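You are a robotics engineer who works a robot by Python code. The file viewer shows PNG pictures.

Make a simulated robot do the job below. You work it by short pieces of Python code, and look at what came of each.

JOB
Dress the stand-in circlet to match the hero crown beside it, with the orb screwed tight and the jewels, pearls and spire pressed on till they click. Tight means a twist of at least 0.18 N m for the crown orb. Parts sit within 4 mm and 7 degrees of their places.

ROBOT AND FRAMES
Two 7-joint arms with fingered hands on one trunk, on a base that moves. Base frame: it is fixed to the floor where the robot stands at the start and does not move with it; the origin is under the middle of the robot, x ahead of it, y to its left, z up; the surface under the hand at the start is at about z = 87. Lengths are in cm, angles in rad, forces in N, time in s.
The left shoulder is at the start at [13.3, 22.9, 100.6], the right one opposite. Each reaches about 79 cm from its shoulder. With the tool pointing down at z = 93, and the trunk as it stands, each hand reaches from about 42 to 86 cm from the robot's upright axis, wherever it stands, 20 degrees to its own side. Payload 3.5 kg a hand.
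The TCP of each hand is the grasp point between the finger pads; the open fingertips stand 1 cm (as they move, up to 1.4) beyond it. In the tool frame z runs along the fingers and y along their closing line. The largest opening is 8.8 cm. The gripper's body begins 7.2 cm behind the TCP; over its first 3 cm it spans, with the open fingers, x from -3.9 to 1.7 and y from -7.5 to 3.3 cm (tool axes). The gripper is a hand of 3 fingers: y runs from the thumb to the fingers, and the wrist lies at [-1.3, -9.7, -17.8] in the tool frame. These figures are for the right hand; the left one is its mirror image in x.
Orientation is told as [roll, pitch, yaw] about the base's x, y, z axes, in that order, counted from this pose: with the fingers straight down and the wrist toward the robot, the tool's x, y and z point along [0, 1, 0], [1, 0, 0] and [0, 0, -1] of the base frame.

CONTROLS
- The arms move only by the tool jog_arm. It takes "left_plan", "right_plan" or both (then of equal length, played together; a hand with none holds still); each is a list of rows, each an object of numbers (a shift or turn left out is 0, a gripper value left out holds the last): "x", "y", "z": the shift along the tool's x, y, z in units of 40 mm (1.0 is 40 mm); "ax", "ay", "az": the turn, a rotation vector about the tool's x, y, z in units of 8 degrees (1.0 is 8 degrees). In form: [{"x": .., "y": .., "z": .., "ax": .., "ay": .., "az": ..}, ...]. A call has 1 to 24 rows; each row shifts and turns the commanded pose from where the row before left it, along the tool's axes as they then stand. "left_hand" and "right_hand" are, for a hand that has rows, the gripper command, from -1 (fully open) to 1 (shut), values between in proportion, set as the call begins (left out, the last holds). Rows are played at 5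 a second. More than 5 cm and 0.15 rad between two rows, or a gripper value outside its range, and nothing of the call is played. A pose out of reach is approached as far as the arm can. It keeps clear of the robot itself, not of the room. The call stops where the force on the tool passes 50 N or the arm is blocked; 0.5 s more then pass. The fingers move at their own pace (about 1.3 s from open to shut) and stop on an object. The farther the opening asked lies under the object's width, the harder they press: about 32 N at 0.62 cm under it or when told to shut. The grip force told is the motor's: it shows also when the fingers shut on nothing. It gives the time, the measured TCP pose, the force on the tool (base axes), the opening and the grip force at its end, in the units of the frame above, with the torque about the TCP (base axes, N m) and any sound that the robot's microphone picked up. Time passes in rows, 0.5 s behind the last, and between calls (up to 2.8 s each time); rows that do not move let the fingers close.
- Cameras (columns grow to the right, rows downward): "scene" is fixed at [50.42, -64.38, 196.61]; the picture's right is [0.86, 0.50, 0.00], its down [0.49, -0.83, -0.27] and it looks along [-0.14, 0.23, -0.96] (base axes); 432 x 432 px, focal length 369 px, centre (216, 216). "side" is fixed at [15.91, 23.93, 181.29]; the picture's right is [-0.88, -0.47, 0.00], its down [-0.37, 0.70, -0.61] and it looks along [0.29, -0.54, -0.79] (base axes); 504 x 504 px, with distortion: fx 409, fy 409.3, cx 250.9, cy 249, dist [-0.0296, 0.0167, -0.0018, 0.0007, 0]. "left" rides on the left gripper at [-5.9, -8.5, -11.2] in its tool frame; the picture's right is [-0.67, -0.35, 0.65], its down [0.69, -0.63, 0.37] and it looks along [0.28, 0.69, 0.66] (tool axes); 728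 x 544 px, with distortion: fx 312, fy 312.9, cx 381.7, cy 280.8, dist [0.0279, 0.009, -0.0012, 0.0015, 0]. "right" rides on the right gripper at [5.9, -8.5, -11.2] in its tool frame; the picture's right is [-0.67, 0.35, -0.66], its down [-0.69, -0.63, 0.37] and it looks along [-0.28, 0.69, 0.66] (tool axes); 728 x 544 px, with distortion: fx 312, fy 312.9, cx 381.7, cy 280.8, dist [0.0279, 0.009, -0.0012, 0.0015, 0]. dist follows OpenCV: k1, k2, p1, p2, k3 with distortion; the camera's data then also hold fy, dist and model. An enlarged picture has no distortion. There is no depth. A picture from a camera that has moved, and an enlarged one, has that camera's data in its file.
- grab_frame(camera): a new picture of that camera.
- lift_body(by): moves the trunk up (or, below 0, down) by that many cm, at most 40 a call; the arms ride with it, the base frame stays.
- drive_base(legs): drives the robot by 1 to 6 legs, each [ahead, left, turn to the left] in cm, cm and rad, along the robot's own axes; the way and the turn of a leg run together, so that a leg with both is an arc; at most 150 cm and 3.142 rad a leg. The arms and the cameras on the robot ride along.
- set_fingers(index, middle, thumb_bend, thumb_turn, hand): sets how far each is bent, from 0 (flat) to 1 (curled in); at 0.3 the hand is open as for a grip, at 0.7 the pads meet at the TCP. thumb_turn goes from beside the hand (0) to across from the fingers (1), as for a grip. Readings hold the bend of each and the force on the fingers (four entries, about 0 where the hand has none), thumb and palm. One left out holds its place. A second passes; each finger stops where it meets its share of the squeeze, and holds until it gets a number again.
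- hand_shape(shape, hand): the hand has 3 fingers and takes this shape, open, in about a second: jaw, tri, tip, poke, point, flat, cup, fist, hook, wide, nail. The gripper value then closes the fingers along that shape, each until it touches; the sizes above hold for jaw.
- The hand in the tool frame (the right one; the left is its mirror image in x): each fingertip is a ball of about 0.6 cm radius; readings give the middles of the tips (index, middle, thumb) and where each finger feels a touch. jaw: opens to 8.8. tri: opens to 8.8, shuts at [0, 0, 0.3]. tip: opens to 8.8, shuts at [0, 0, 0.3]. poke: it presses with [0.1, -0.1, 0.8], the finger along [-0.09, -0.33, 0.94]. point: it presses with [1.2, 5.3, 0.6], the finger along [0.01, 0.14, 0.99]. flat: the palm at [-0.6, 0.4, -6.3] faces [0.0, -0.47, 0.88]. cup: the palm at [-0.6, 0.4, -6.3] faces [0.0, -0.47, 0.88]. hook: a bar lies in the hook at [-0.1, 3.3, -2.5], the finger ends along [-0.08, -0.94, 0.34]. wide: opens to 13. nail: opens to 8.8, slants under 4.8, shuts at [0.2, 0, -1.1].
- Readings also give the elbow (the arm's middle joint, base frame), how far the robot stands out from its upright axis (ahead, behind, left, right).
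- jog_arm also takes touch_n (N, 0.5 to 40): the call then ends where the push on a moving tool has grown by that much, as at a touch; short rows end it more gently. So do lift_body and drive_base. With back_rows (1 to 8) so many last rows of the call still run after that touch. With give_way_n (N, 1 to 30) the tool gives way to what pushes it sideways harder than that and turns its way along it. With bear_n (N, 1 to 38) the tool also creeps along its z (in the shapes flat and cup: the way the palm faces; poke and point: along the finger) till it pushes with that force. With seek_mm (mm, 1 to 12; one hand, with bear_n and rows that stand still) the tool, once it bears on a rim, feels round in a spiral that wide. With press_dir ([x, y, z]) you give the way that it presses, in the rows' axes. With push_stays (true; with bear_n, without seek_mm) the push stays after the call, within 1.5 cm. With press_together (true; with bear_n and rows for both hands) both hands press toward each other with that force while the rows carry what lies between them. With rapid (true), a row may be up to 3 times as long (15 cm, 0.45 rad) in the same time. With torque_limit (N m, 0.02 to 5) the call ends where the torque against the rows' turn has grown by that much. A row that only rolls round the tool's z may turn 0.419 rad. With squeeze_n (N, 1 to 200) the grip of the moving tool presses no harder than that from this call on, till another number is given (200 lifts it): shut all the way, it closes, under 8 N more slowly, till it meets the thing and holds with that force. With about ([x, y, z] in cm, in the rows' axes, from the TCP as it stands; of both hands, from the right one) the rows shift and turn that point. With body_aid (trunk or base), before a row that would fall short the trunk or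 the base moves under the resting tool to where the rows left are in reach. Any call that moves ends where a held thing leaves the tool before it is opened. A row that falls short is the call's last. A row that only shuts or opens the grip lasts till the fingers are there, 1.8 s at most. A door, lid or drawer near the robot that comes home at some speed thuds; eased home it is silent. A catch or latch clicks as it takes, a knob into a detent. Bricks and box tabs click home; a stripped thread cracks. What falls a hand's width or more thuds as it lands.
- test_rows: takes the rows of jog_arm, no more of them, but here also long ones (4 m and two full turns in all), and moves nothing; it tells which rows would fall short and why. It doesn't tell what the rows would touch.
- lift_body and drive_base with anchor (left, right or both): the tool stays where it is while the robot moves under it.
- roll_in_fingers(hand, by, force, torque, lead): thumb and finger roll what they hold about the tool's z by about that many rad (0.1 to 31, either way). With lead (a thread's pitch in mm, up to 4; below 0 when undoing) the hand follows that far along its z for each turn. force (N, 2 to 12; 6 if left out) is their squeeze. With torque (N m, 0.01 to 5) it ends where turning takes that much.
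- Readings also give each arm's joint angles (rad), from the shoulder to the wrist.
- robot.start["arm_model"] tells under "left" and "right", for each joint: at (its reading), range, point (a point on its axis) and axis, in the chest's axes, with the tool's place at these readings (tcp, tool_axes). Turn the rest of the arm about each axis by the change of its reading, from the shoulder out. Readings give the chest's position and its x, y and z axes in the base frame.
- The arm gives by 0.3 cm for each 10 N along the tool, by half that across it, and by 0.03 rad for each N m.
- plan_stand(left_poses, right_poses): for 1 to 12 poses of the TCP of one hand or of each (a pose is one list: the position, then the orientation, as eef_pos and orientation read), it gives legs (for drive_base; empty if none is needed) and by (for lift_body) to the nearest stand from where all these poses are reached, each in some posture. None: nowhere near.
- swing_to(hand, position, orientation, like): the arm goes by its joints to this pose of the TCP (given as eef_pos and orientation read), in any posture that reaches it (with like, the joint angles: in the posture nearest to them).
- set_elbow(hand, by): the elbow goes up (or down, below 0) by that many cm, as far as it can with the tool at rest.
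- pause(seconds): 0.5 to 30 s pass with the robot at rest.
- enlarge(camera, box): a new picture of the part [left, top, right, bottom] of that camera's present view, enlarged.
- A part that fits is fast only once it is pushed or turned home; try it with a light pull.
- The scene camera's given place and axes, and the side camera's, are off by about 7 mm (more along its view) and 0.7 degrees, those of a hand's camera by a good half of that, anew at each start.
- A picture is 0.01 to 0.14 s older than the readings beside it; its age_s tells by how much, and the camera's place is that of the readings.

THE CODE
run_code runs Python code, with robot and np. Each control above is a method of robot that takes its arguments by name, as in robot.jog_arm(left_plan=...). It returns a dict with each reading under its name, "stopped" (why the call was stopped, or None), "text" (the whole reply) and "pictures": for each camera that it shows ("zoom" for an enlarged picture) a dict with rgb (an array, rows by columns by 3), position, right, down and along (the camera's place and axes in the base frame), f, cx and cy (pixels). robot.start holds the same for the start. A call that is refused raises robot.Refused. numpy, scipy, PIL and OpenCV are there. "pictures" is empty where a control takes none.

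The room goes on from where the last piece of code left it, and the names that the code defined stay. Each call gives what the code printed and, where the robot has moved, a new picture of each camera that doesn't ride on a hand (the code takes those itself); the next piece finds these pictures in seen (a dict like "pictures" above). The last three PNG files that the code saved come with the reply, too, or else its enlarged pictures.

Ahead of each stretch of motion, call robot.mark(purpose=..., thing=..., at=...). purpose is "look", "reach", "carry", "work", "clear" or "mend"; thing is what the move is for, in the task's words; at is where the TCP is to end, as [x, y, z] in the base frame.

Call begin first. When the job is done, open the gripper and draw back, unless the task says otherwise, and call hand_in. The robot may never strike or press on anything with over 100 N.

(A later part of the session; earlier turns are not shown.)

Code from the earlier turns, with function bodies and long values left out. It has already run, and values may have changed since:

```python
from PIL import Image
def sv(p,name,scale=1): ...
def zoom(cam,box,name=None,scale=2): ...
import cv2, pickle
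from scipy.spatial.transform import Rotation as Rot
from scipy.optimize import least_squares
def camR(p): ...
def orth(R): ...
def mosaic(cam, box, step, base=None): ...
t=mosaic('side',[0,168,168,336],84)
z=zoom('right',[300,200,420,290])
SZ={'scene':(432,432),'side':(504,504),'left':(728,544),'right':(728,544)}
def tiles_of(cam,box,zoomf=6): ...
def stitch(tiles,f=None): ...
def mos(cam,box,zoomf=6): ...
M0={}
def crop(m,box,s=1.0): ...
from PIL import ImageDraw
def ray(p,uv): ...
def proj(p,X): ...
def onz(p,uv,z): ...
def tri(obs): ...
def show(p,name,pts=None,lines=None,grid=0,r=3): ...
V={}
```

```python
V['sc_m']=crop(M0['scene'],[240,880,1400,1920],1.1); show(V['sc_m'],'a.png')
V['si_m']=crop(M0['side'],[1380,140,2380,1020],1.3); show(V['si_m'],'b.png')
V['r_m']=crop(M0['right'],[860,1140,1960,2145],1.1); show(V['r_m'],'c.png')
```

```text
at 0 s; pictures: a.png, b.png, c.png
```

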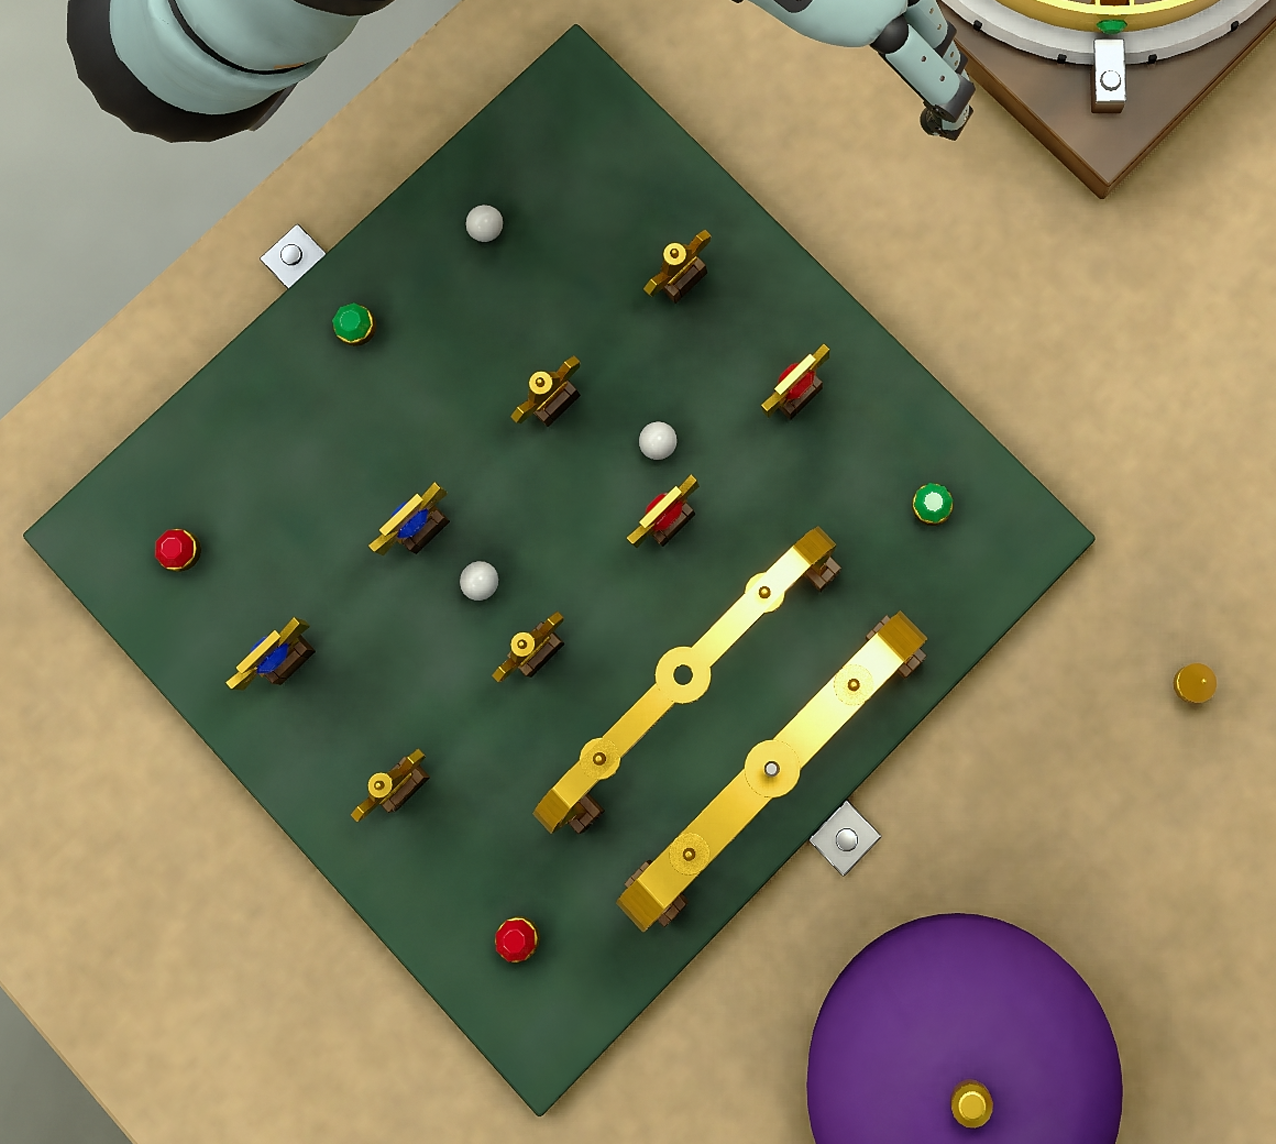

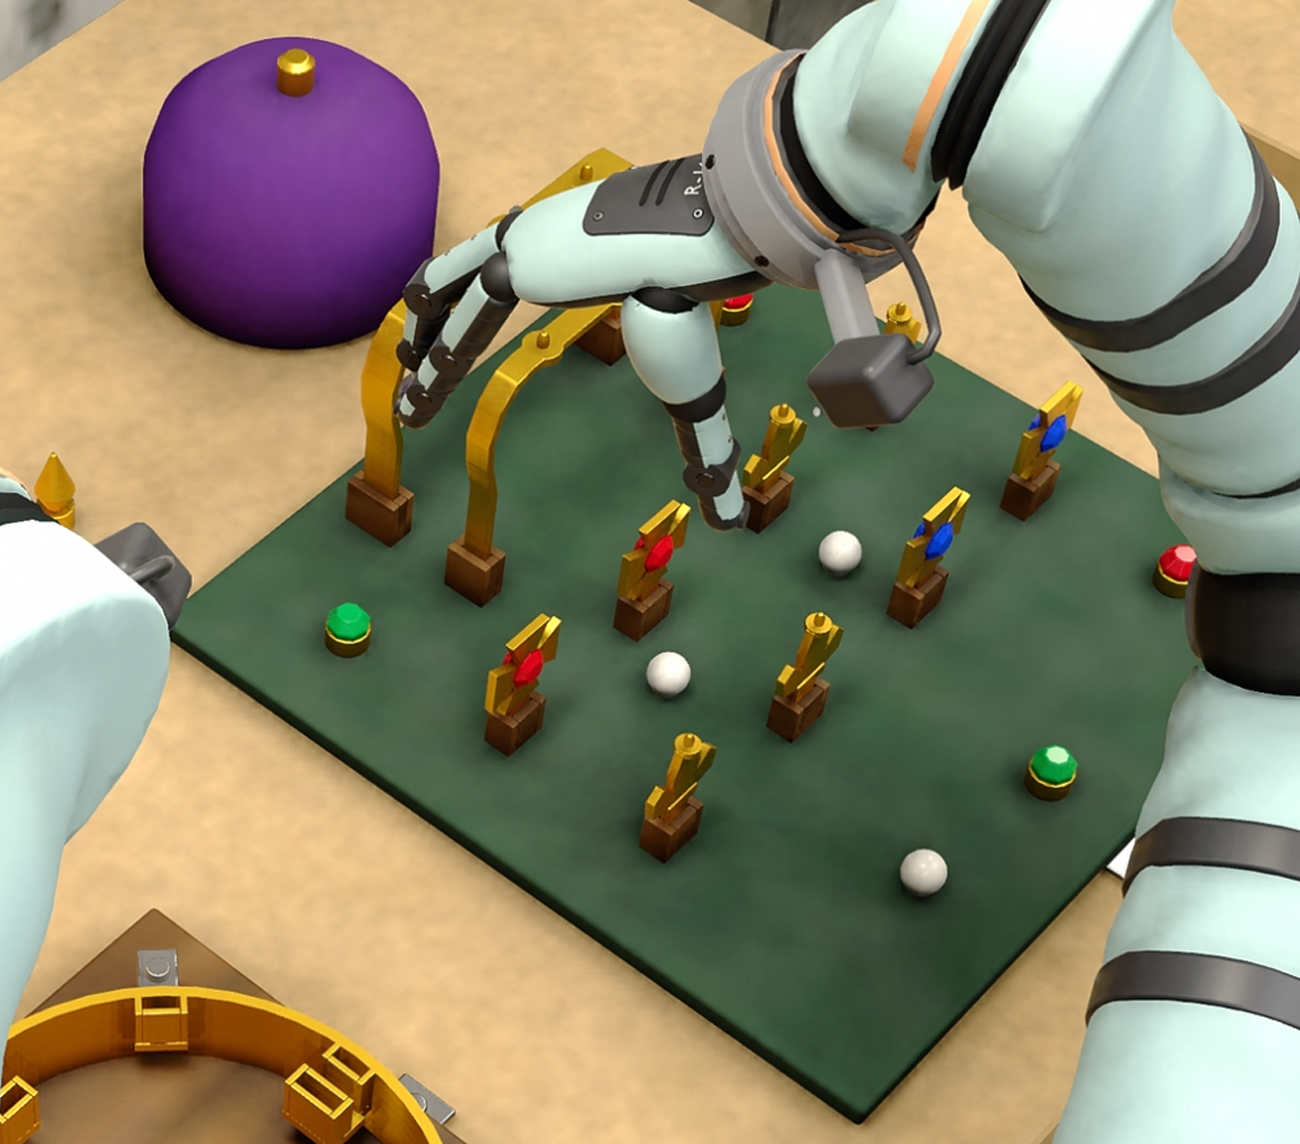

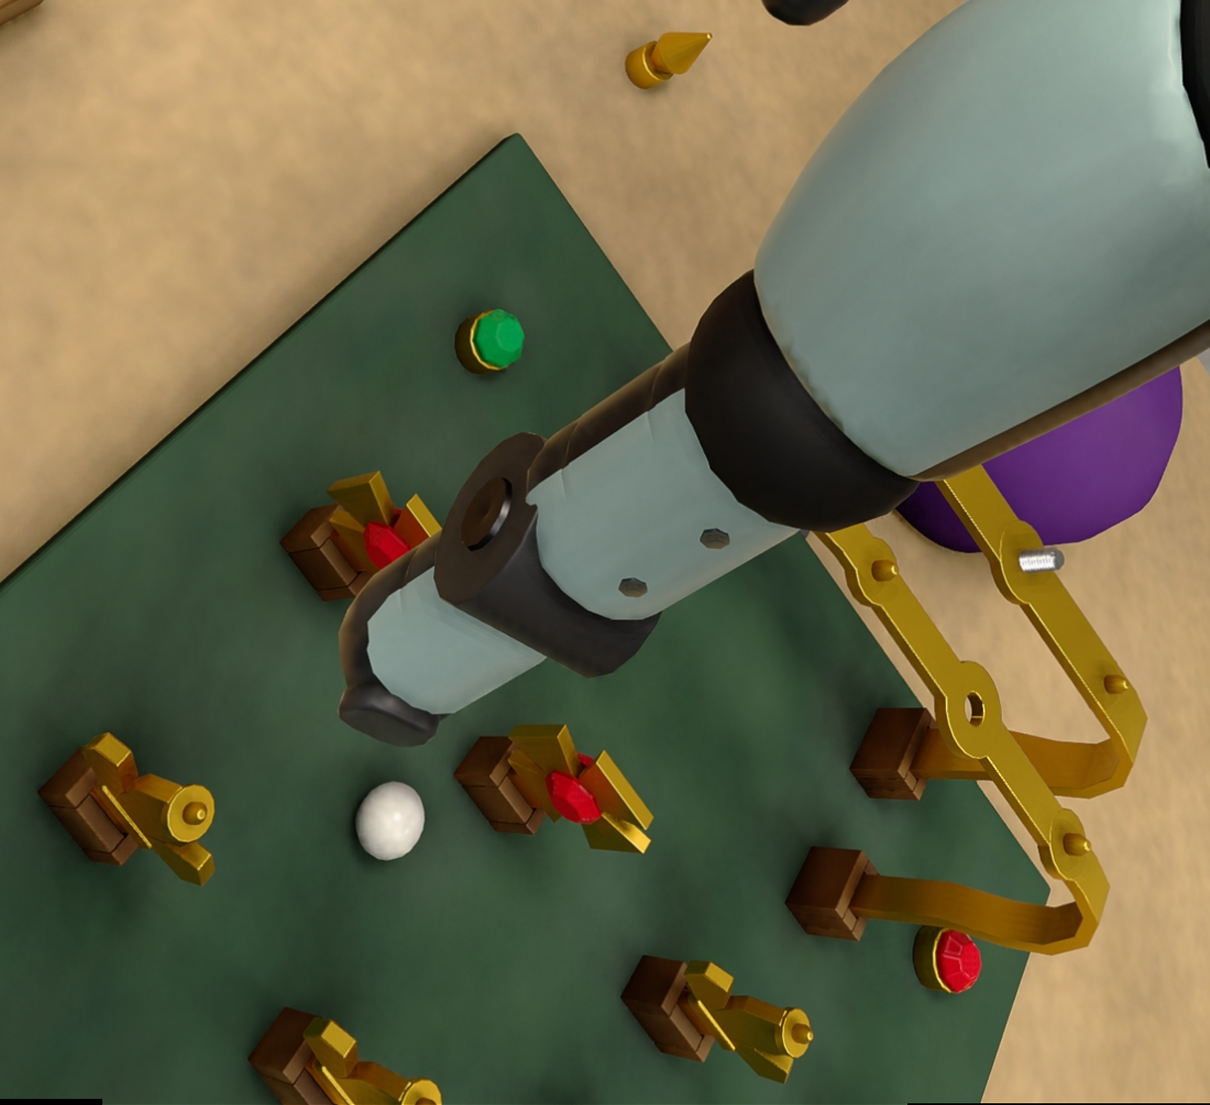

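```python
V['sc_h']=crop(M0['scene'],[1500,200,2280,920],1.6); show(V['sc_h'],'a.png')
V['si_h']=crop(M0['side'],[150,980,950,1830],1.4); show(V['si_h'],'b.png')
V['l_h']=crop(M0['left'],[100,150,1682,1366],0.9); show(V['l_h'],'c.png')
```

```text
at 0 s; pictures: a.png, b.png, c.png
```

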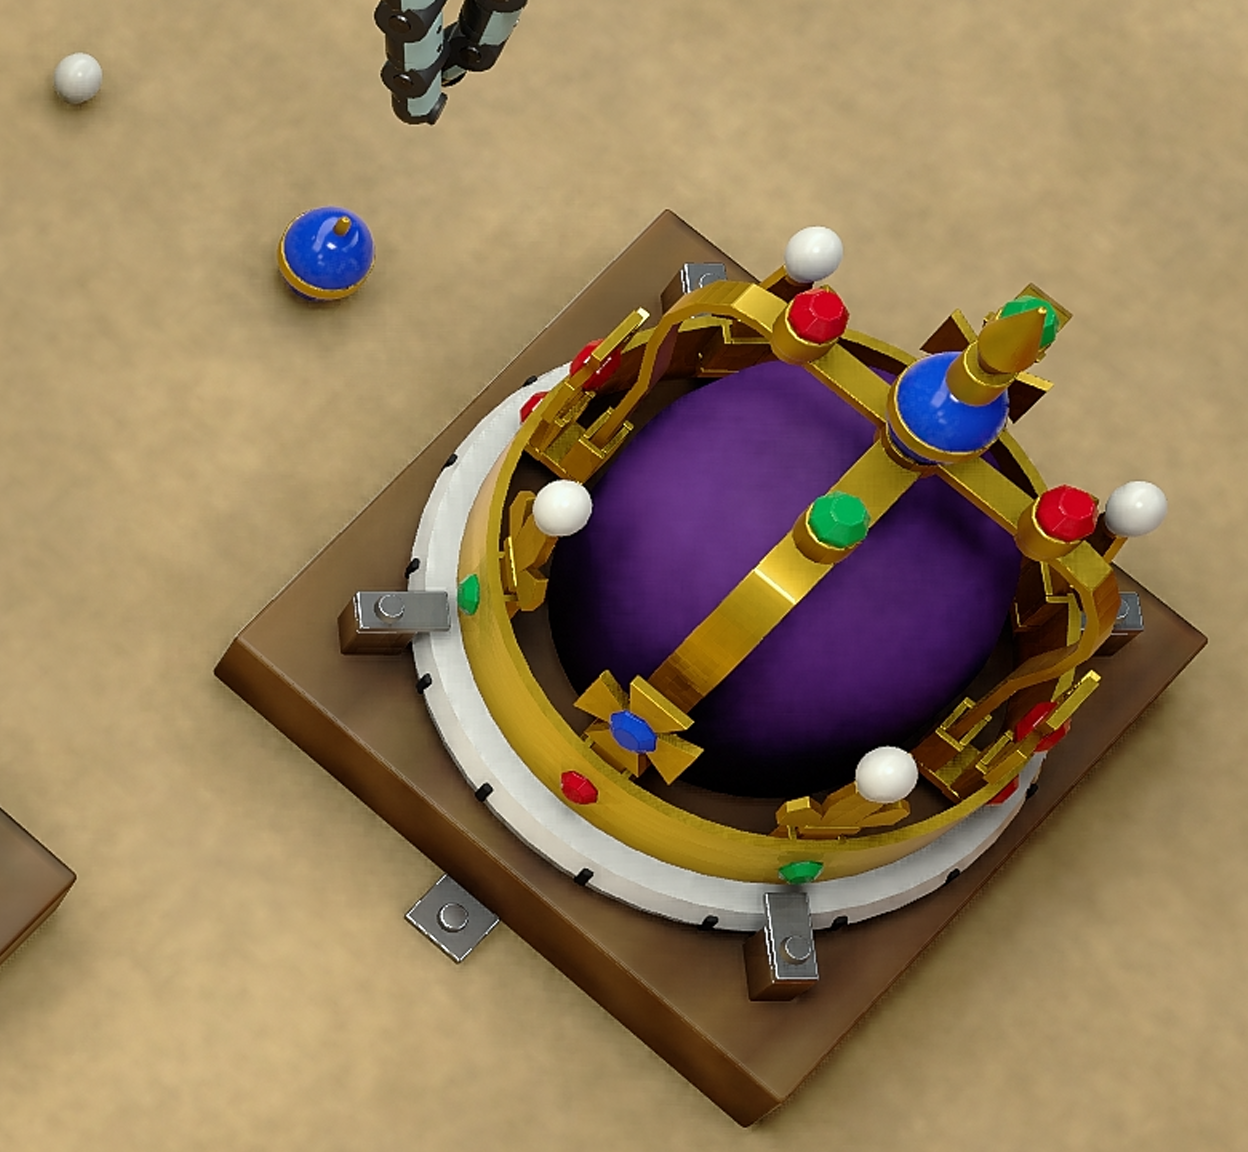

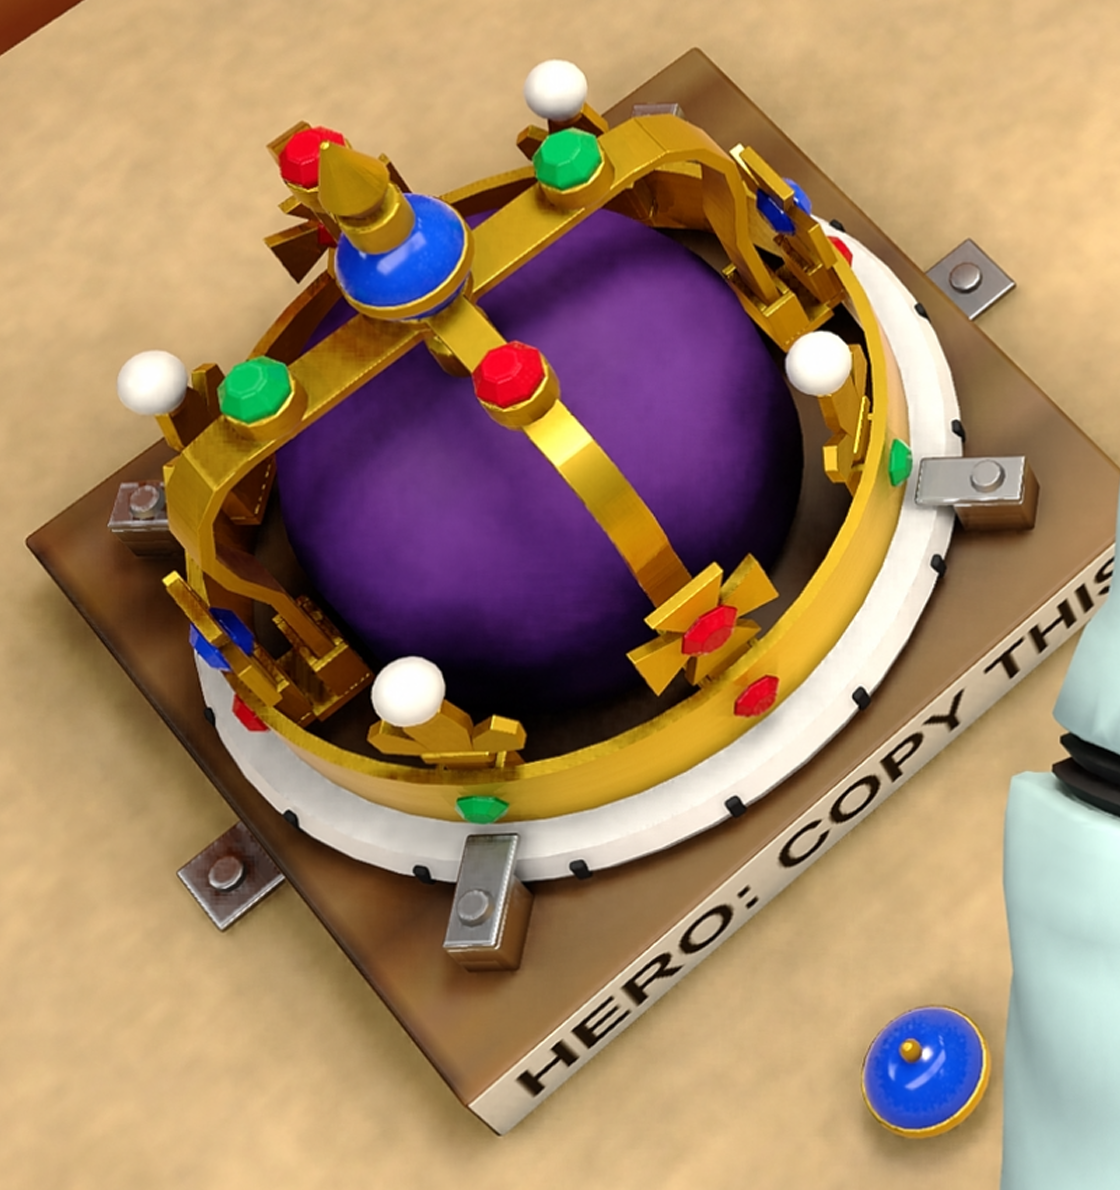

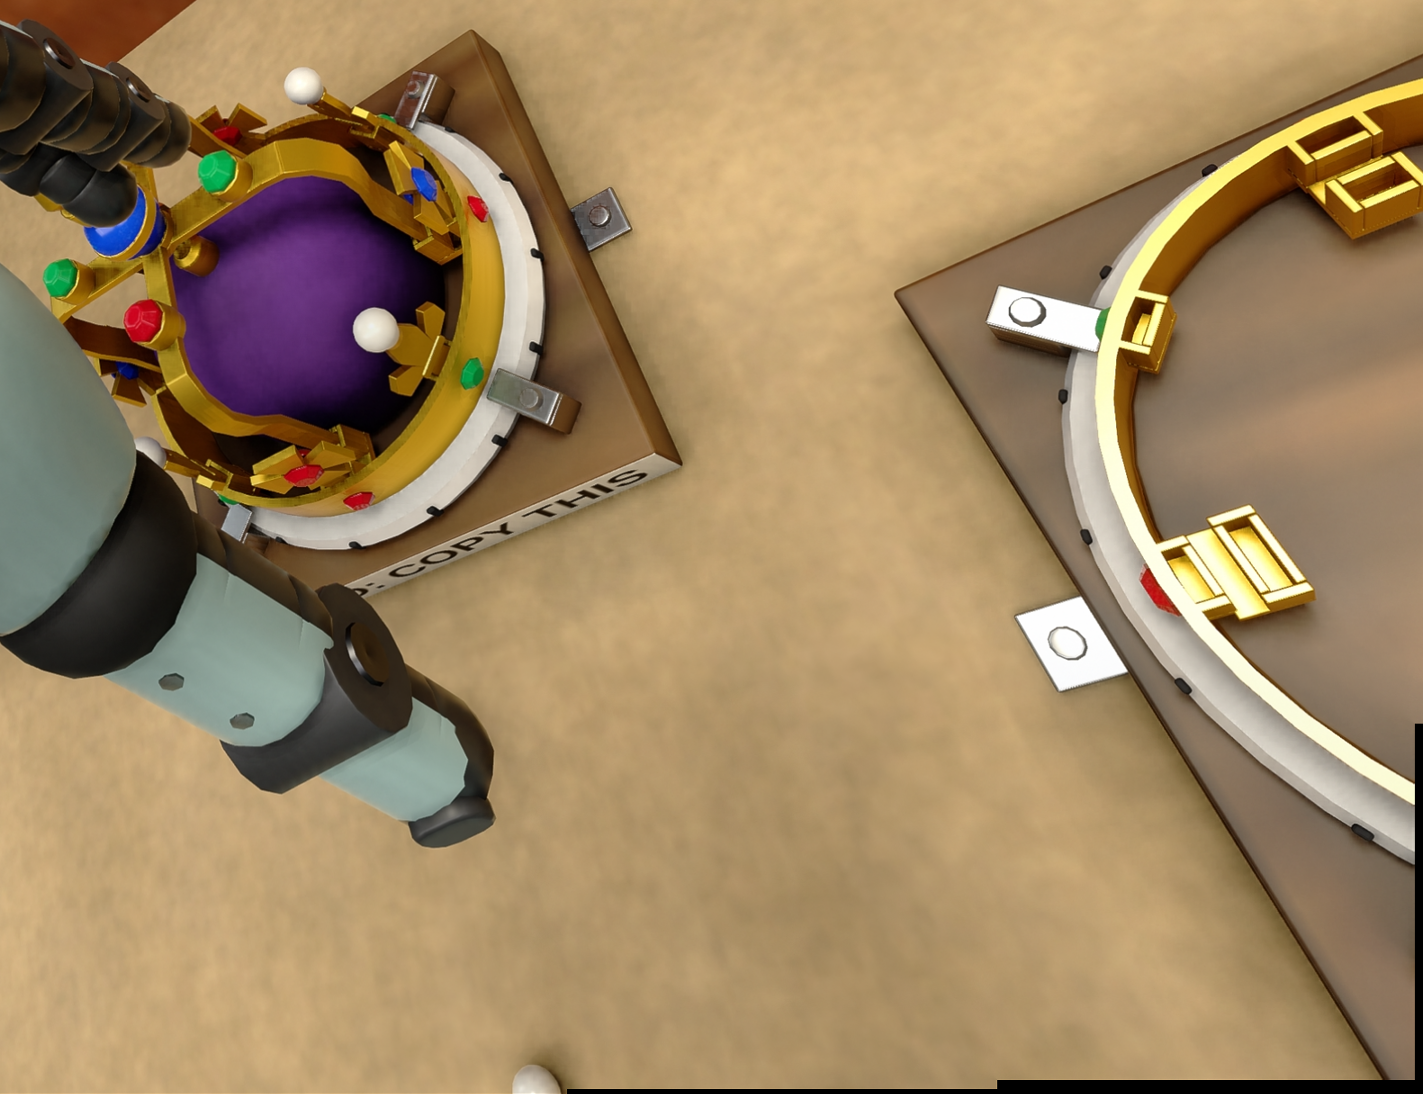

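```python
OBS=[]  # (viewname, pointname, u, v, sigma_px)
def add(vn,d,sig=1.2):
    for k,uv in d.items(): OBS.append((vn,k,uv[0],uv[1],sig))
for k in V: V[k]['pose']=V[k]['cam']+'0'
add('sc_c',dict(bN=(504,120),bE=(907,477),bS=(526,854),bW=(123,475),
  iNE_oNW=(673,256),iNE_oSE=(725,301),iNE_iSE=(704,323),iNE_iNW=(652,278),
  iSW_iNW=(337,575),iSW_iSE=(390,622),iSW_oSE=(368,645),iSW_oNW=(315,598),
  iNW_oNE=(355,261),iNW_iNE=(377,281),iNW_iSW=(340,315),iNW_oSW=(317,294),
  iSE_iNE=(711,582),iSE_oNE=(733,602),iSE_oSW=(696,637),iSE_iSW=(673,616)))
add('sc_c',dict(cS=(520,1020),cE=(1032,508),tNE=(773,268)),2.5)
add('si_c',dict(bS=(410,107),bW=(899,486),bN=(443,947),tNE=(68,932),
  iSW_iSE=(578,257),iSW_iNW=(641,305),iSW_oNW=(665,283),iSW_oSE=(602,236),
  iNE_iSE=(201,606),iNE_iNW=(265,658),iNE_oNW=(238,683),iNE_oSE=(172,631),
  iNW_iSW=(658,599),iNW_oSW=(686,620),iNW_oNE=(641,662),iNW_iNE=(613,640),iSE_oSW=(226,252),iSE_iSW=(252,271)))
add('si_c',dict(cS=(405,32)),2.5)
add('r_c',dict(bS=(793,650),bE=(381,87),iSW_iNW=(328,722),iSW_iSE=(455,678),iSW_oSE=(484,715),iSW_oNW=(357,763),
  iSE_iNE=(518,307),iSE_oNE=(563,301),iSE_oSW=(604,360),iSE_iSW=(559,369)),1.5)
add('r_c',dict(cS=(930,728),cE=(434,46)),3)
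add('l_h',dict(bE=(1026,311),tNE=(1067,643),iNE_oSE=(1208,520),iNE_iSE=(1251,506),iNE_iNW=(1310,587),iNE_oNW=(1267,603),
  iSE_oNE=(1326,181),iSE_iNE=(1354,211),iSE_oSW=(1401,153),hpW=(375,330),hpS=(304,85),hbW=(531,397),htSW=(598,214)),1.3)
add('l_h',dict(cE=(895,292)),2.5)
add('sc_h',dict(hpW=(562.5,507),hpN=(814,253),hpE=(1136,508),hpS=(886.5,774.5),hbW=(391,604),hbS=(797,947),htSW=(453,915),hsp=(1044,309),orbpin=(344,222),pD=(78,77),hjSW=(843,516),hjNW=(823,311),hjSE=(1073,509)))
add('si_h',dict(hpS=(556,90),hpW=(819,362.5),hpN=(408,691),hpE=(152.5,382),hbW=(987,472),htSW=(965,275),hsp=(325,144),orbpin=(910,1047),hjSW=(566,152),hjNW=(507,368),hjNE=(252,383)))
add('sc_m',dict(pA=(484.5,223.5),pB=(657.5,440.5),pC=(479,580.5),F1=(674,253),F2=(540,381.5),F3=(522,644),F4=(379,785),G1=(351,322),G2=(932.5,502),R1=(174,549),R2=(515,940),
  nNE=(764.5,592),nSW=(599,758.5),nH=(683,674),wNE=(853.5,685),wSW=(688.5,854.5),wS=(771.5,769),knob=(972,1105),spire=(1204,681)),1.0)
add('sc_m',dict(mN=(576,25),mE=(1095,538)),2)
add('si_m',dict(pA=(923.5,872),pB=(668.5,674),pC=(840,552)),0.8)
add('si_m',dict(F1=(690,735),F2=(821,614),F3=(784,405),F4=(901,303),G1=(1055,755),G2=(348,612),R1=(1184,553),nNE=(543,332),wSW=(586,166),knob=(295,56),spire=(53,453)),1.5)
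add('si_m',dict(mN=(861,1113)),2.5)
add('r_m',dict(pB=(390.5,820.5)),1)
add('r_m',dict(F1=(203,814),F3=(810,1036),G2=(505,335),R2=(966,962),nNE=(896,571),nSW=(1087,845),nH=(974,708),wS=(1059,559),wSW=(1127,685),spire=(711,37),mE=(518,133)),2)
CAL={c:np.zeros(6) for c in SZ}; PD={}; P={}
def fix(p,cal=None,pd=None):
    cal=CAL[p['cam']] if cal is None else cal
    if pd is None: pd=PD.get(p.get('pose'),np.zeros(6))
    R=orth(camR(p)); o=dict(p)
    pos=p['position']+R@cal[:3]+pd[:3]; R=Rot.from_rotvec(pd[3:]).as_matrix()@R@Rot.from_rotvec(cal[3:]).as_matrix()
    o['position']=pos; o['right'],o['down'],o['along']=R[:,0],R[:,1],R[:,2]
    return o
PRI=[]  # extra residual functions of point dict
def BA(verbose=True,posesig=(0.03,0.001)):
    from collections import Counter
    seen_={}
    for o in OBS: seen_.setdefault(o[1],set()).add(V[o[0]]['pose'])
    names=[k for k in seen_ if len(seen_[k])>=2]
    obs=[o for o in OBS if o[1] in names]
    for k in names:
        if k not in P: P[k]=tri([(fix(V[o[0]]),o[2:4]) for o in obs if o[1]==k])[0]
    cams=list(SZ); poses=sorted({V[o[0]]['pose'] for o in obs if V[o[0]]['cam'] in('left','right')})
    vs=sorted({o[0] for o in obs}); ni={k:i for i,k in enumerate(names)}
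    G={v:(np.array([ni[o[1]] for o in obs if o[0]==v]),np.array([o[2:4] for o in obs if o[0]==v]),np.array([o[4] for o in obs if o[0]==v])) for v in vs}
    x0=np.concatenate([CAL[c] for c in cams]+[PD.get(q,np.zeros(6)) for q in poses]+[P[k] for k in names])
    sg=np.concatenate([np.array([.45,.45,.7,.007,.007,.007])*(1 if c in('scene','side') else .55) for c in cams]+[np.array([posesig[0]]*3+[posesig[1]]*3) for q in poses])
    n0=len(sg)
    def f(x):
        X=x[n0:].reshape(-1,3); r=[x[:n0]/sg]
        for v in vs:
            p=V[v]; ci=cams.index(p['cam']); pd=x[24+6*poses.index(p['pose']):][:6] if p['pose'] in poses else np.zeros(6)
            q=fix(p,x[6*ci:6*ci+6],pd); i,uv,s=G[v]
            r.append(((proj(q,X[i])-uv)/s[:,None]).ravel())
        D=dict(zip(names,X))
        for g in PRI: r.append(np.atleast_1d(g(D)))
        return np.concatenate(r)
    s=least_squares(f,x0,loss='soft_l1',f_scale=2.0,x_scale=np.concatenate([sg,np.ones(len(x0)-n0)*0.1]))
    x=s.x
    for i,c in enumerate(cams): CAL[c]=x[6*i:6*i+6]
    for i,q in enumerate(poses): PD[q]=x[24+6*i:30+6*i]
    for k in names: P[k]=x[n0:].reshape(-1,3)[ni[k]]
    cov=np.linalg.pinv(s.jac.T@s.jac); sd=np.sqrt(np.diag(cov))
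    if verbose:
        print('cost',s.cost,len(s.fun)-len(x))
        for i,c in enumerate(cams): print(c,CAL[c][:3],CAL[c][3:]*1000,'sd',sd[6*i:6*i+3],sd[6*i+3:6*i+6]*1000)
        for o in obs:
            e=proj(fix(V[o[0]]),P[o[1]])-o[2:4]
            if np.linalg.norm(e)>2.5*o[4]: print('  off',o[0],o[1],e)
    return {k:sd[n0:].reshape(-1,3)[ni[k]] for k in names}
def level(keys,s=0.02):
    def g(D):
        z=np.array([D[k][2] for k in keys if k in D]); return (z-z.mean())/s
    return g
PRI+= [level(['bN','bE','bS','bW']),level([k for k in {o[1] for o in OBS} if k.startswith('i')]),level(['pA','pB','pC']),level(['F1','F2','F3','F4']),level(['hpW','hpN','hpE','hpS']),level(['G1','G2','R1','R2']),level(['tNE','htSW'])]
sd=BA()
for k in P: print(k,P[k],sd[k])
```

```text
cost 46.15887572187502 148
scene [ 0.297 -0.421 -0.757] [ 7.512 -1.933 -1.997] sd [0.252 0.324 0.507] [2.347 1.851 2.457]
side [-0.199 -0.024  0.312] [ 0.259  1.691 -4.08 ] sd [0.254 0.232 0.474] [1.681 2.043 2.188]
left [ 0.116 -0.125  0.096] [-0.67  -3.341  4.647] sd [0.194 0.189 0.238] [2.739 3.004 2.916]
right [-0.094  0.095 -0.249] [ 2.423 -0.18   1.594] sd [0.184 0.196 0.25 ] [2.446 2.426 2.166]
bN [ 34.429 -11.615  90.899] [0.215 0.205 0.371]
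bE [ 50.662 -15.88   90.906] [0.255 0.2   0.371]
bS [ 46.389 -32.148  90.909] [0.242 0.196 0.371]
bW [ 30.151 -27.833  90.901] [0.213 0.191 0.371]
iNE_oNW [ 41.328 -14.167  93.246] [0.225 0.197 0.356]
iNE_oSE [ 43.373 -14.665  93.238] [0.229 0.196 0.356]
iNE_iSE [ 43.13  -15.597  93.231] [0.229 0.194 0.356]
iNE_iNW [ 41.129 -15.084  93.234] [0.224 0.195 0.356]
iSW_iNW [ 37.63  -28.141  93.247] [0.217 0.188 0.356]
iSW_iSE [ 39.7   -28.696  93.245] [0.222 0.189 0.356]
iSW_oSE [ 39.473 -29.595  93.236] [0.221 0.19  0.356]
iSW_oNW [ 37.38  -29.034  93.238] [0.217 0.189 0.356]
iNW_oNE [ 33.185 -19.194  93.251] [0.212 0.19  0.356]
iNW_iNE [ 34.047 -19.411  93.246] [0.213 0.19  0.356]
iNW_iSW [ 33.606 -20.916  93.239] [0.212 0.188 0.356]
iNW_oSW [ 32.733 -20.704  93.25 ] [0.212 0.189 0.356]
iSE_iNE [ 47.171 -22.81   93.243] [0.241 0.189 0.356]
iSE_oNE [ 48.088 -23.073  93.246] [0.244 0.19  0.356]
iSE_oSW [ 47.63  -24.604  93.238] [0.242 0.189 0.356]
iSE_iSW [ 46.718 -24.351  93.244] [0.24  0.188 0.356]
cS [ 48.609 -35.946  88.405] [0.256 0.21  0.399]
cE [ 54.464 -13.734  88.477] [0.277 0.216 0.411]
tNE [43.646 -9.484 86.14 ] [0.235 0.215 0.401]
hpW [61.637  0.396 98.018] [0.299 0.253 0.333]
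hpS [73.748 -2.803 98.013] [0.359 0.25  0.334]
hbW [59.012 -1.154 91.042] [0.291 0.248 0.374]
htSW [66.051 -7.505 86.15 ] [0.326 0.233 0.401]
hpN [64.85  12.501 98.014] [0.32  0.312 0.334]
hpE [76.943  9.309 98.017] [0.381 0.306 0.334]
hsp [ 69.278   4.848 110.004] [0.334 0.276 0.279]
orbpin [51.658 12.31  89.056] [0.271 0.307 0.392]
hjSW [ 68.123   0.416 103.917] [0.328 0.257 0.305]
hjNW [ 64.905   5.966 104.34 ] [0.315 0.279 0.304]
pA [ 24.587 -51.756  87.334] [0.23  0.267 0.398]
pB [ 36.731 -56.235  87.335] [0.237 0.285 0.398]
pC [ 33.118 -65.513  87.335] [0.244 0.335 0.398]
F1 [ 33.742 -49.275  92.756] [0.225 0.249 0.367]
F2 [ 31.676 -57.023  92.757] [0.232 0.288 0.367]
F3 [ 36.929 -66.735  92.759] [0.246 0.339 0.367]
F4 [ 34.887 -74.497  92.758] [0.254 0.383 0.368]
G1 [ 22.027 -58.757  88.153] [0.241 0.302 0.396]
G2 [ 48.807 -52.405  88.153] [0.264 0.268 0.396]
R1 [ 20.857 -71.188  88.155] [0.257 0.37  0.396]
R2 [ 42.614 -77.302  88.15 ] [0.272 0.404 0.396]
nNE [ 44.941 -60.004  98.645] [0.252 0.299 0.337]
nSW [ 42.637 -68.731  98.627] [0.256 0.347 0.342]
nH [ 43.777 -64.33   98.079] [0.254 0.322 0.344]
wSW [ 47.495 -70.034  98.201] [0.27  0.355 0.345]
wS [ 48.648 -65.661  98.805] [0.269 0.33  0.342]
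knob [ 61.612 -72.445  96.53 ] [0.329 0.374 0.369]
spire [ 62.639 -53.299  89.599] [0.32  0.276 0.393]
mN [ 22.928 -41.294  86.368] [0.233 0.237 0.427]
mE [ 55.847 -49.945  86.449] [0.298 0.265 0.431]
at 0 s; pictures: none, as the robot has not moved
```

```python
def around(m,X,half,out=600):
    q=fix(m); uv=proj(q,X); d=(np.asarray(X)-q['position'])@q['along']; h=half*m['f']/d
    return crop(m,[uv[0]-h,uv[1]-h,uv[0]+h,uv[1]+h],out/(2*h))
def sheet(ps,name,cols=2):
    ims=[Image.fromarray(p['rgb']) if isinstance(p,dict) else p for p in ps]
    w=max(i.width for i in ims);h=max(i.height for i in ims); rows=(len(ims)+cols-1)//cols
    S=Image.new('RGB',(w*cols,h*rows))
    for i,im in enumerate(ims): S.paste(im,((i%cols)*w,(i//cols)*h))
    S.save(name)
for k in M0: M0[k]['pose']=k+'0'
sheet([around(M0['right'],[33.7,-49.3,90],4),around(M0['right'],[39.5,-58,90],4),around(M0['side'],[33.7,-49.3,90],4),around(M0['side'],[41.5,-51.3,90],4)],'a.png')
sheet([around(M0['left'],[61.6,0.4,96],4),around(M0['side'],[64.85,12.5,96],4),around(M0['side'],[60.7,7.1,95],4),around(M0['scene'],[67,-3.7,95],4)],'b.png')
sheet([around(M0['right'],[62.6,-53.3,88],3),around(M0['side'],[51.6,12.3,87.5],3),around(M0['scene'],[51.6,12.3,87.5],3),around(M0['side'],[61.6,-72.4,92],8)],'c.png')
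```

```text
at 0 s; pictures: a.png, b.png, c.png
```

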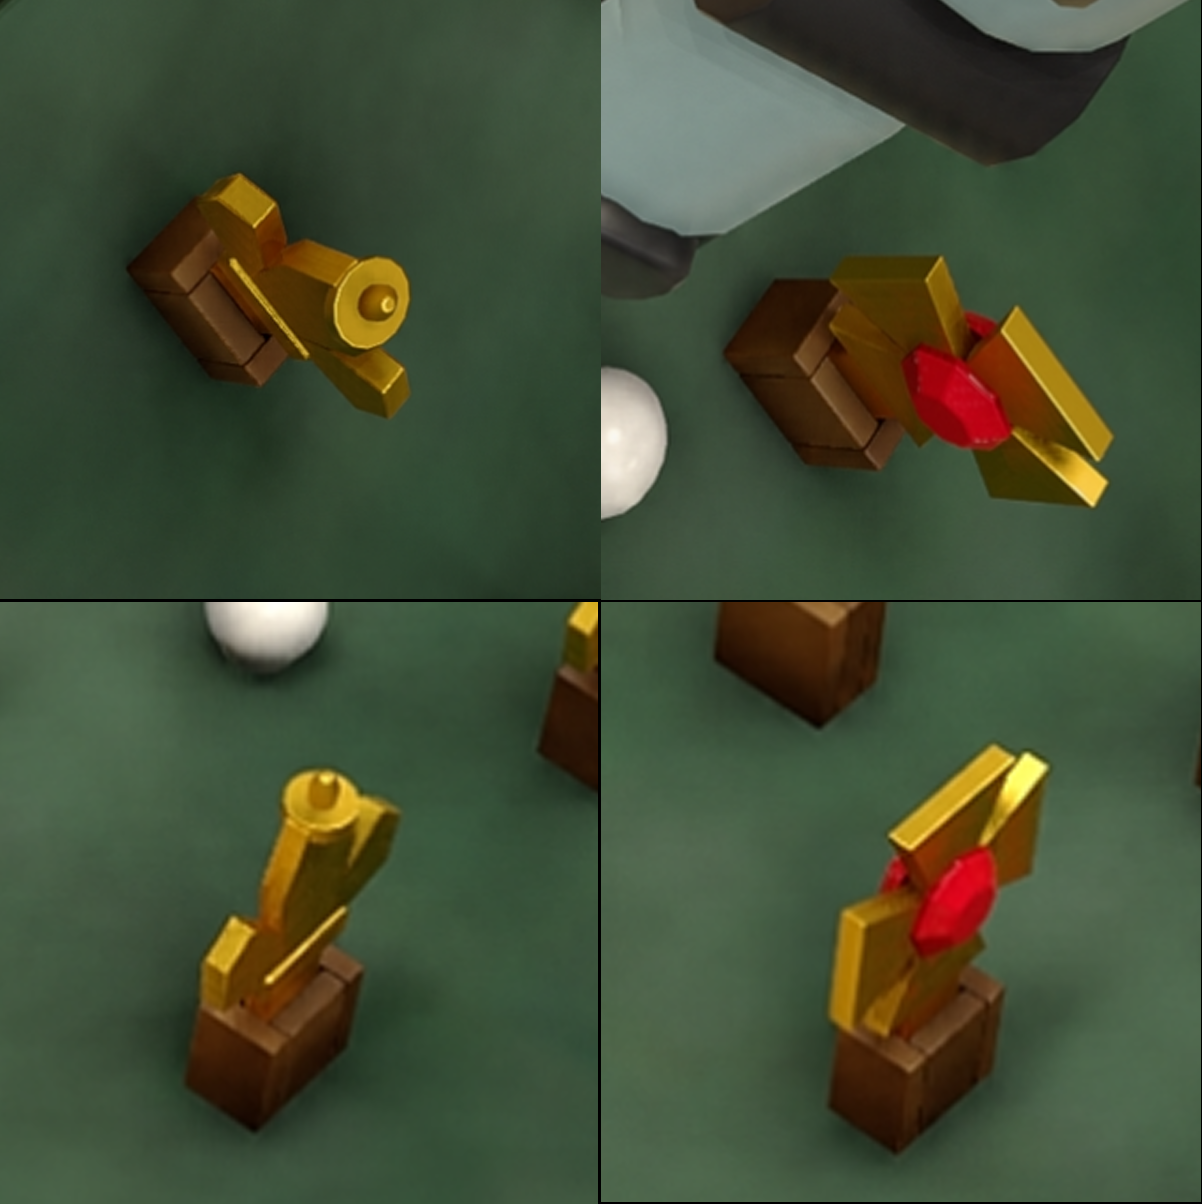

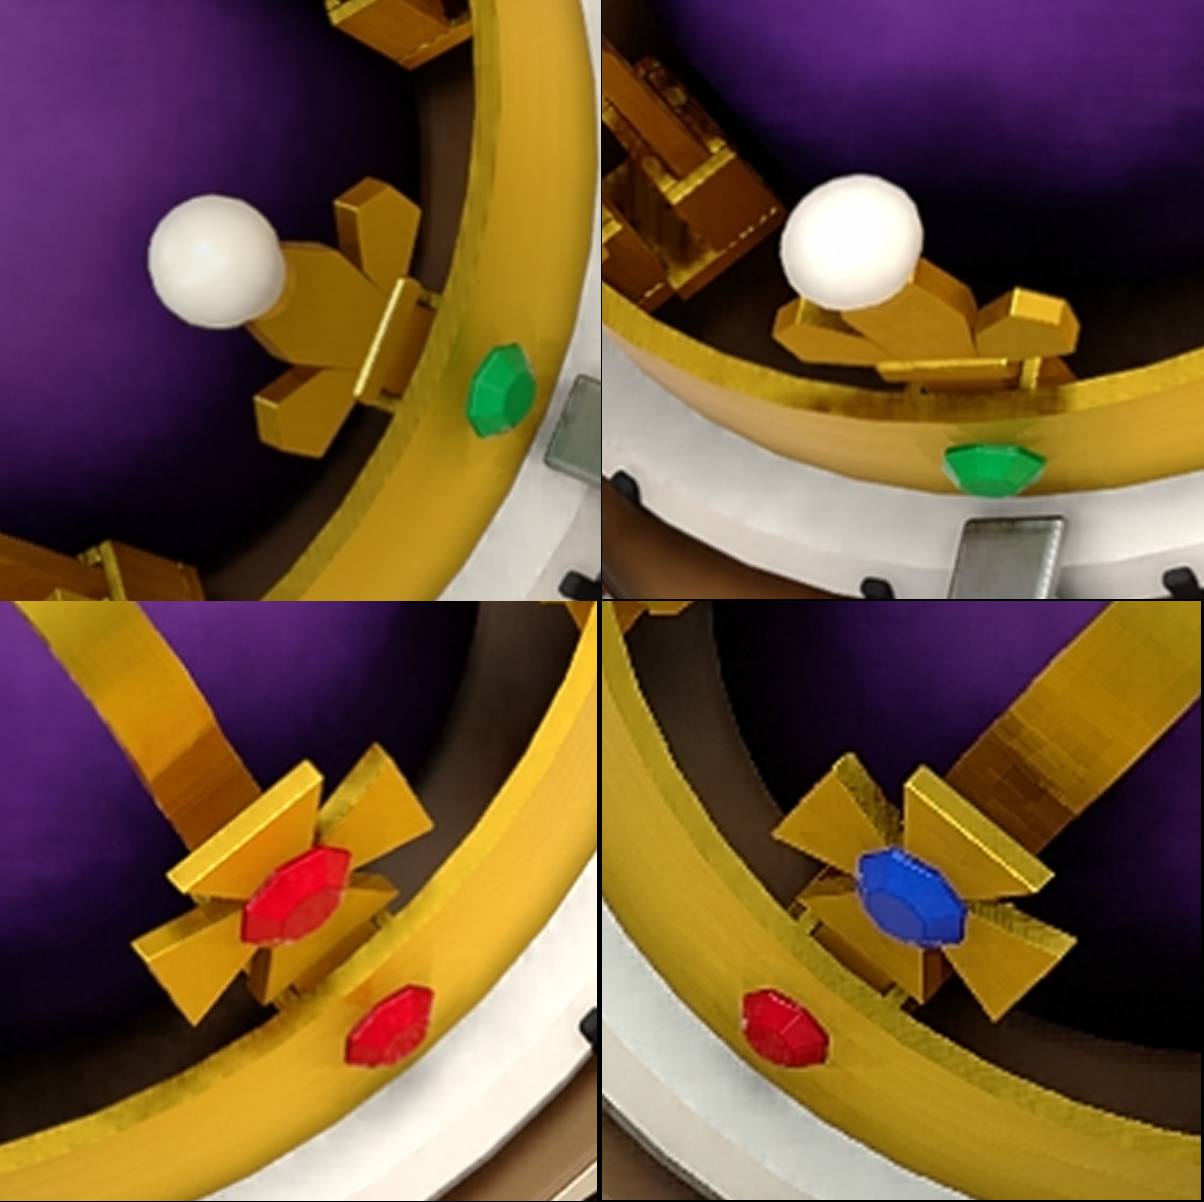

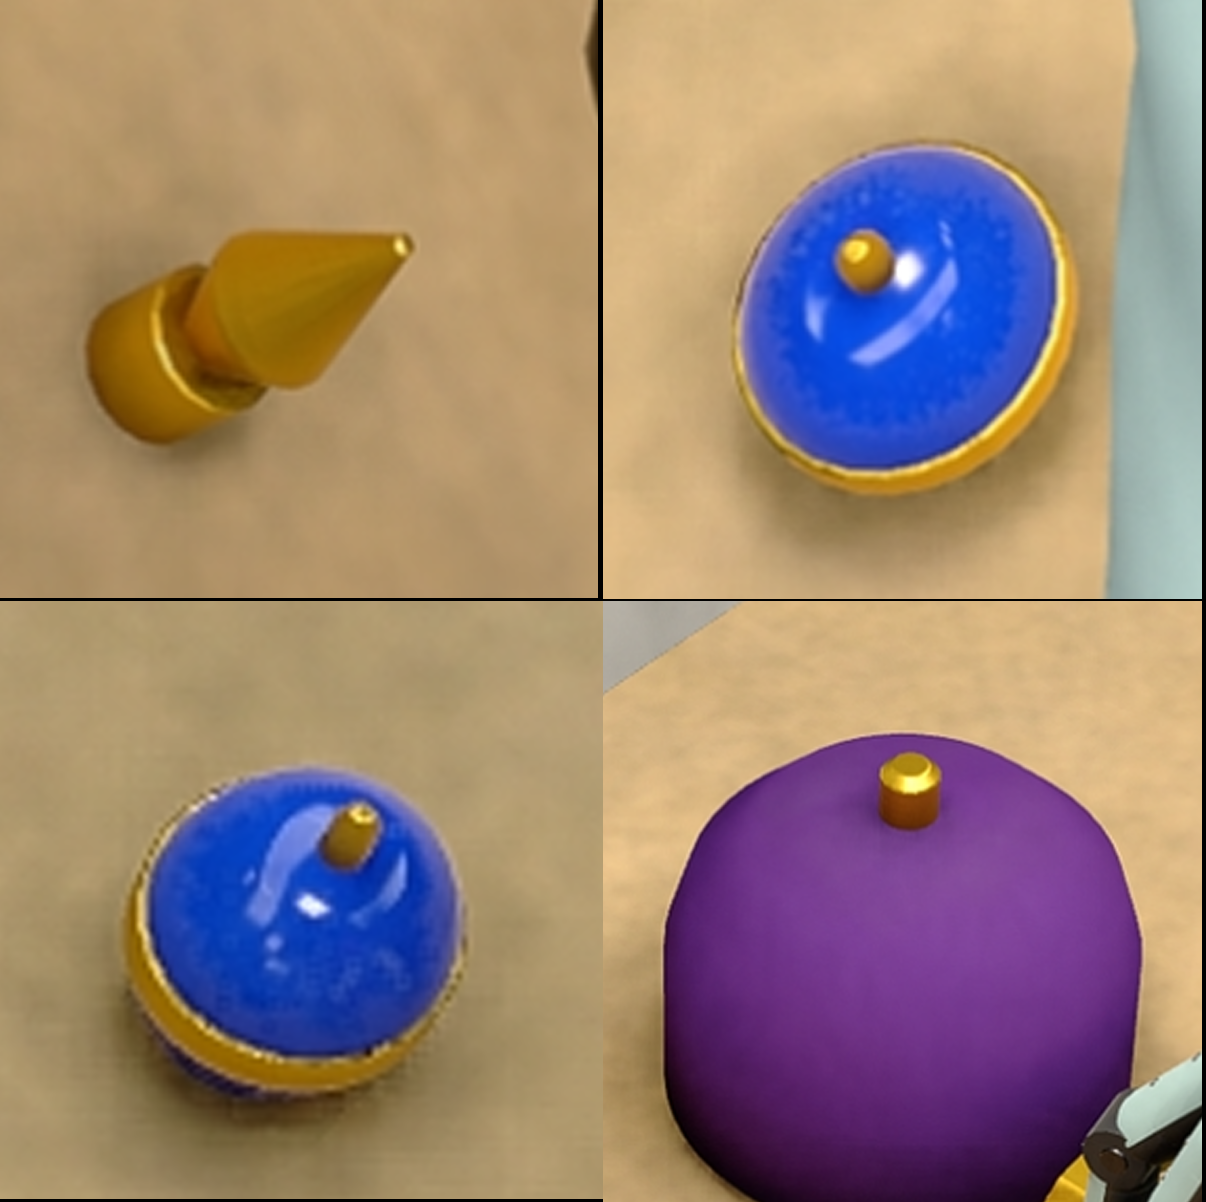

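```python
def rect(m,O,eu,ev,hu,hv,ppc=100,grid=1.0):
    # plane picture: centre O, right = eu, up = ev
    q=fix(m); u=np.arange(-hu*ppc,hu*ppc)/ppc; v=-np.arange(-hv*ppc,hv*ppc)/ppc
    X=np.asarray(O)+u[None,:,None]*np.asarray(eu)+v[:,None,None]*np.asarray(ev)
    uv=proj(q,X).astype(np.float32)
    im=cv2.remap(m['rgb'],uv[...,0],uv[...,1],cv2.INTER_CUBIC)
    im=Image.fromarray(im)
    if grid:
        d=ImageDraw.Draw(im)
        for a in np.arange(-np.floor(hu/grid)*grid,hu,grid):
            for b in np.arange(-np.floor(hv/grid)*grid,hv,grid):
                x=(a+hu)*ppc;y=(hv-b)*ppc; c=(255,0,255) if abs(a)+abs(b)<1e-6 else (0,255,255)
                d.line([(x-3,y),(x+3,y)],fill=c); d.line([(x,y-3),(x,y+3)],fill=c)
    return im
def e(a): return np.array([np.cos(np.radians(a)),np.sin(np.radians(a)),0])
Z=np.array([0,0,1.])
def circ():
    C=np.mean([P[k] for k in P if k[0]=='i' and k[3]=='_'],0)
    s={n:np.mean([P[k] for k in P if k.startswith('i'+n+'_')],0) for n in('NE','SW','NW','SE')}
    a=[np.degrees(np.arctan2(*(s['SE']-s['NW'])[[1,0]])),np.degrees(np.arctan2(*(s['NE']-s['SW'])[[1,0]]))-90,np.degrees(np.arctan2(*(P['bE']-P['bW'])[[1,0]]))-45,np.degrees(np.arctan2(*(P['bS']-P['bN'])[[1,0]]))+45]
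    return C,np.mean(a),a
C,A0,_=circ(); print(C,A0,_)
Hc=np.mean([P[k] for k in('hpW','hpN','hpE','hpS')],0); print(Hc)
print('mat angle',np.degrees(np.arctan2(*(P['mE']-P['mN'])[[1,0]])),np.degrees(np.arctan2(*(P['F1']-P['F2'])[[1,0]])),np.degrees(np.arctan2(*(P['nNE']-P['nSW'])[[1,0]])))
o=Hc+e(A0+225)*9.05; o[2]=95
i1=rect(M0['left'],o,e(A0+315),Z,3,3)
o=Hc+e(A0+180)*9.05; o[2]=95
i2=rect(M0['side'],o,e(A0+270),Z,3,3)
o=P['F1']-e(A0)*0.2; o[2]=90
i3=rect(M0['right'],o,e(A0+270),Z,3,3)
o=Hc+e(A0+270)*9.05; o[2]=95
i4=rect(M0['scene'],o,e(A0),Z,3,3)
sheet([i1,i2,i3,i4],'a.png')
sheet([rect(M0['right'],C+e(A0-90)*8,e(A0),e(A0+90),2,2,150,0.5),rect(M0['left'],C+e(A0+90)*8,e(A0),e(A0+90),2,2,150,0.5),rect(M0['right'],C+e(A0)*8,e(A0),e(A0+90),2,2,150,0.5),rect(M0['left'],C+e(A0)*8,e(A0),e(A0+90),2,2,150,0.5)],'b.png')
o=P['nH'].copy(); o[2]=93
o2=Hc.copy(); o2[2]=100
sheet([rect(M0['right'],o-e(A0)*0.5,e(A0+270),Z,10,7,55),rect(M0['scene'],o2-e(A0+90)*0.5,e(A0),Z,10,10.5,55)],'c.png',1)
```

```text
[ 40.395 -21.878  93.242] -14.739174311806229 [np.float64(-14.614946045291815), np.float64(-14.792754977749624), np.float64(-14.768103026775496), np.float64(-14.780893197407984)]
[69.294  4.851 98.015]
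mat angle -14.725498970618435 75.06614901232162 75.20754141964827
at 0 s; pictures: a.png, b.png
```

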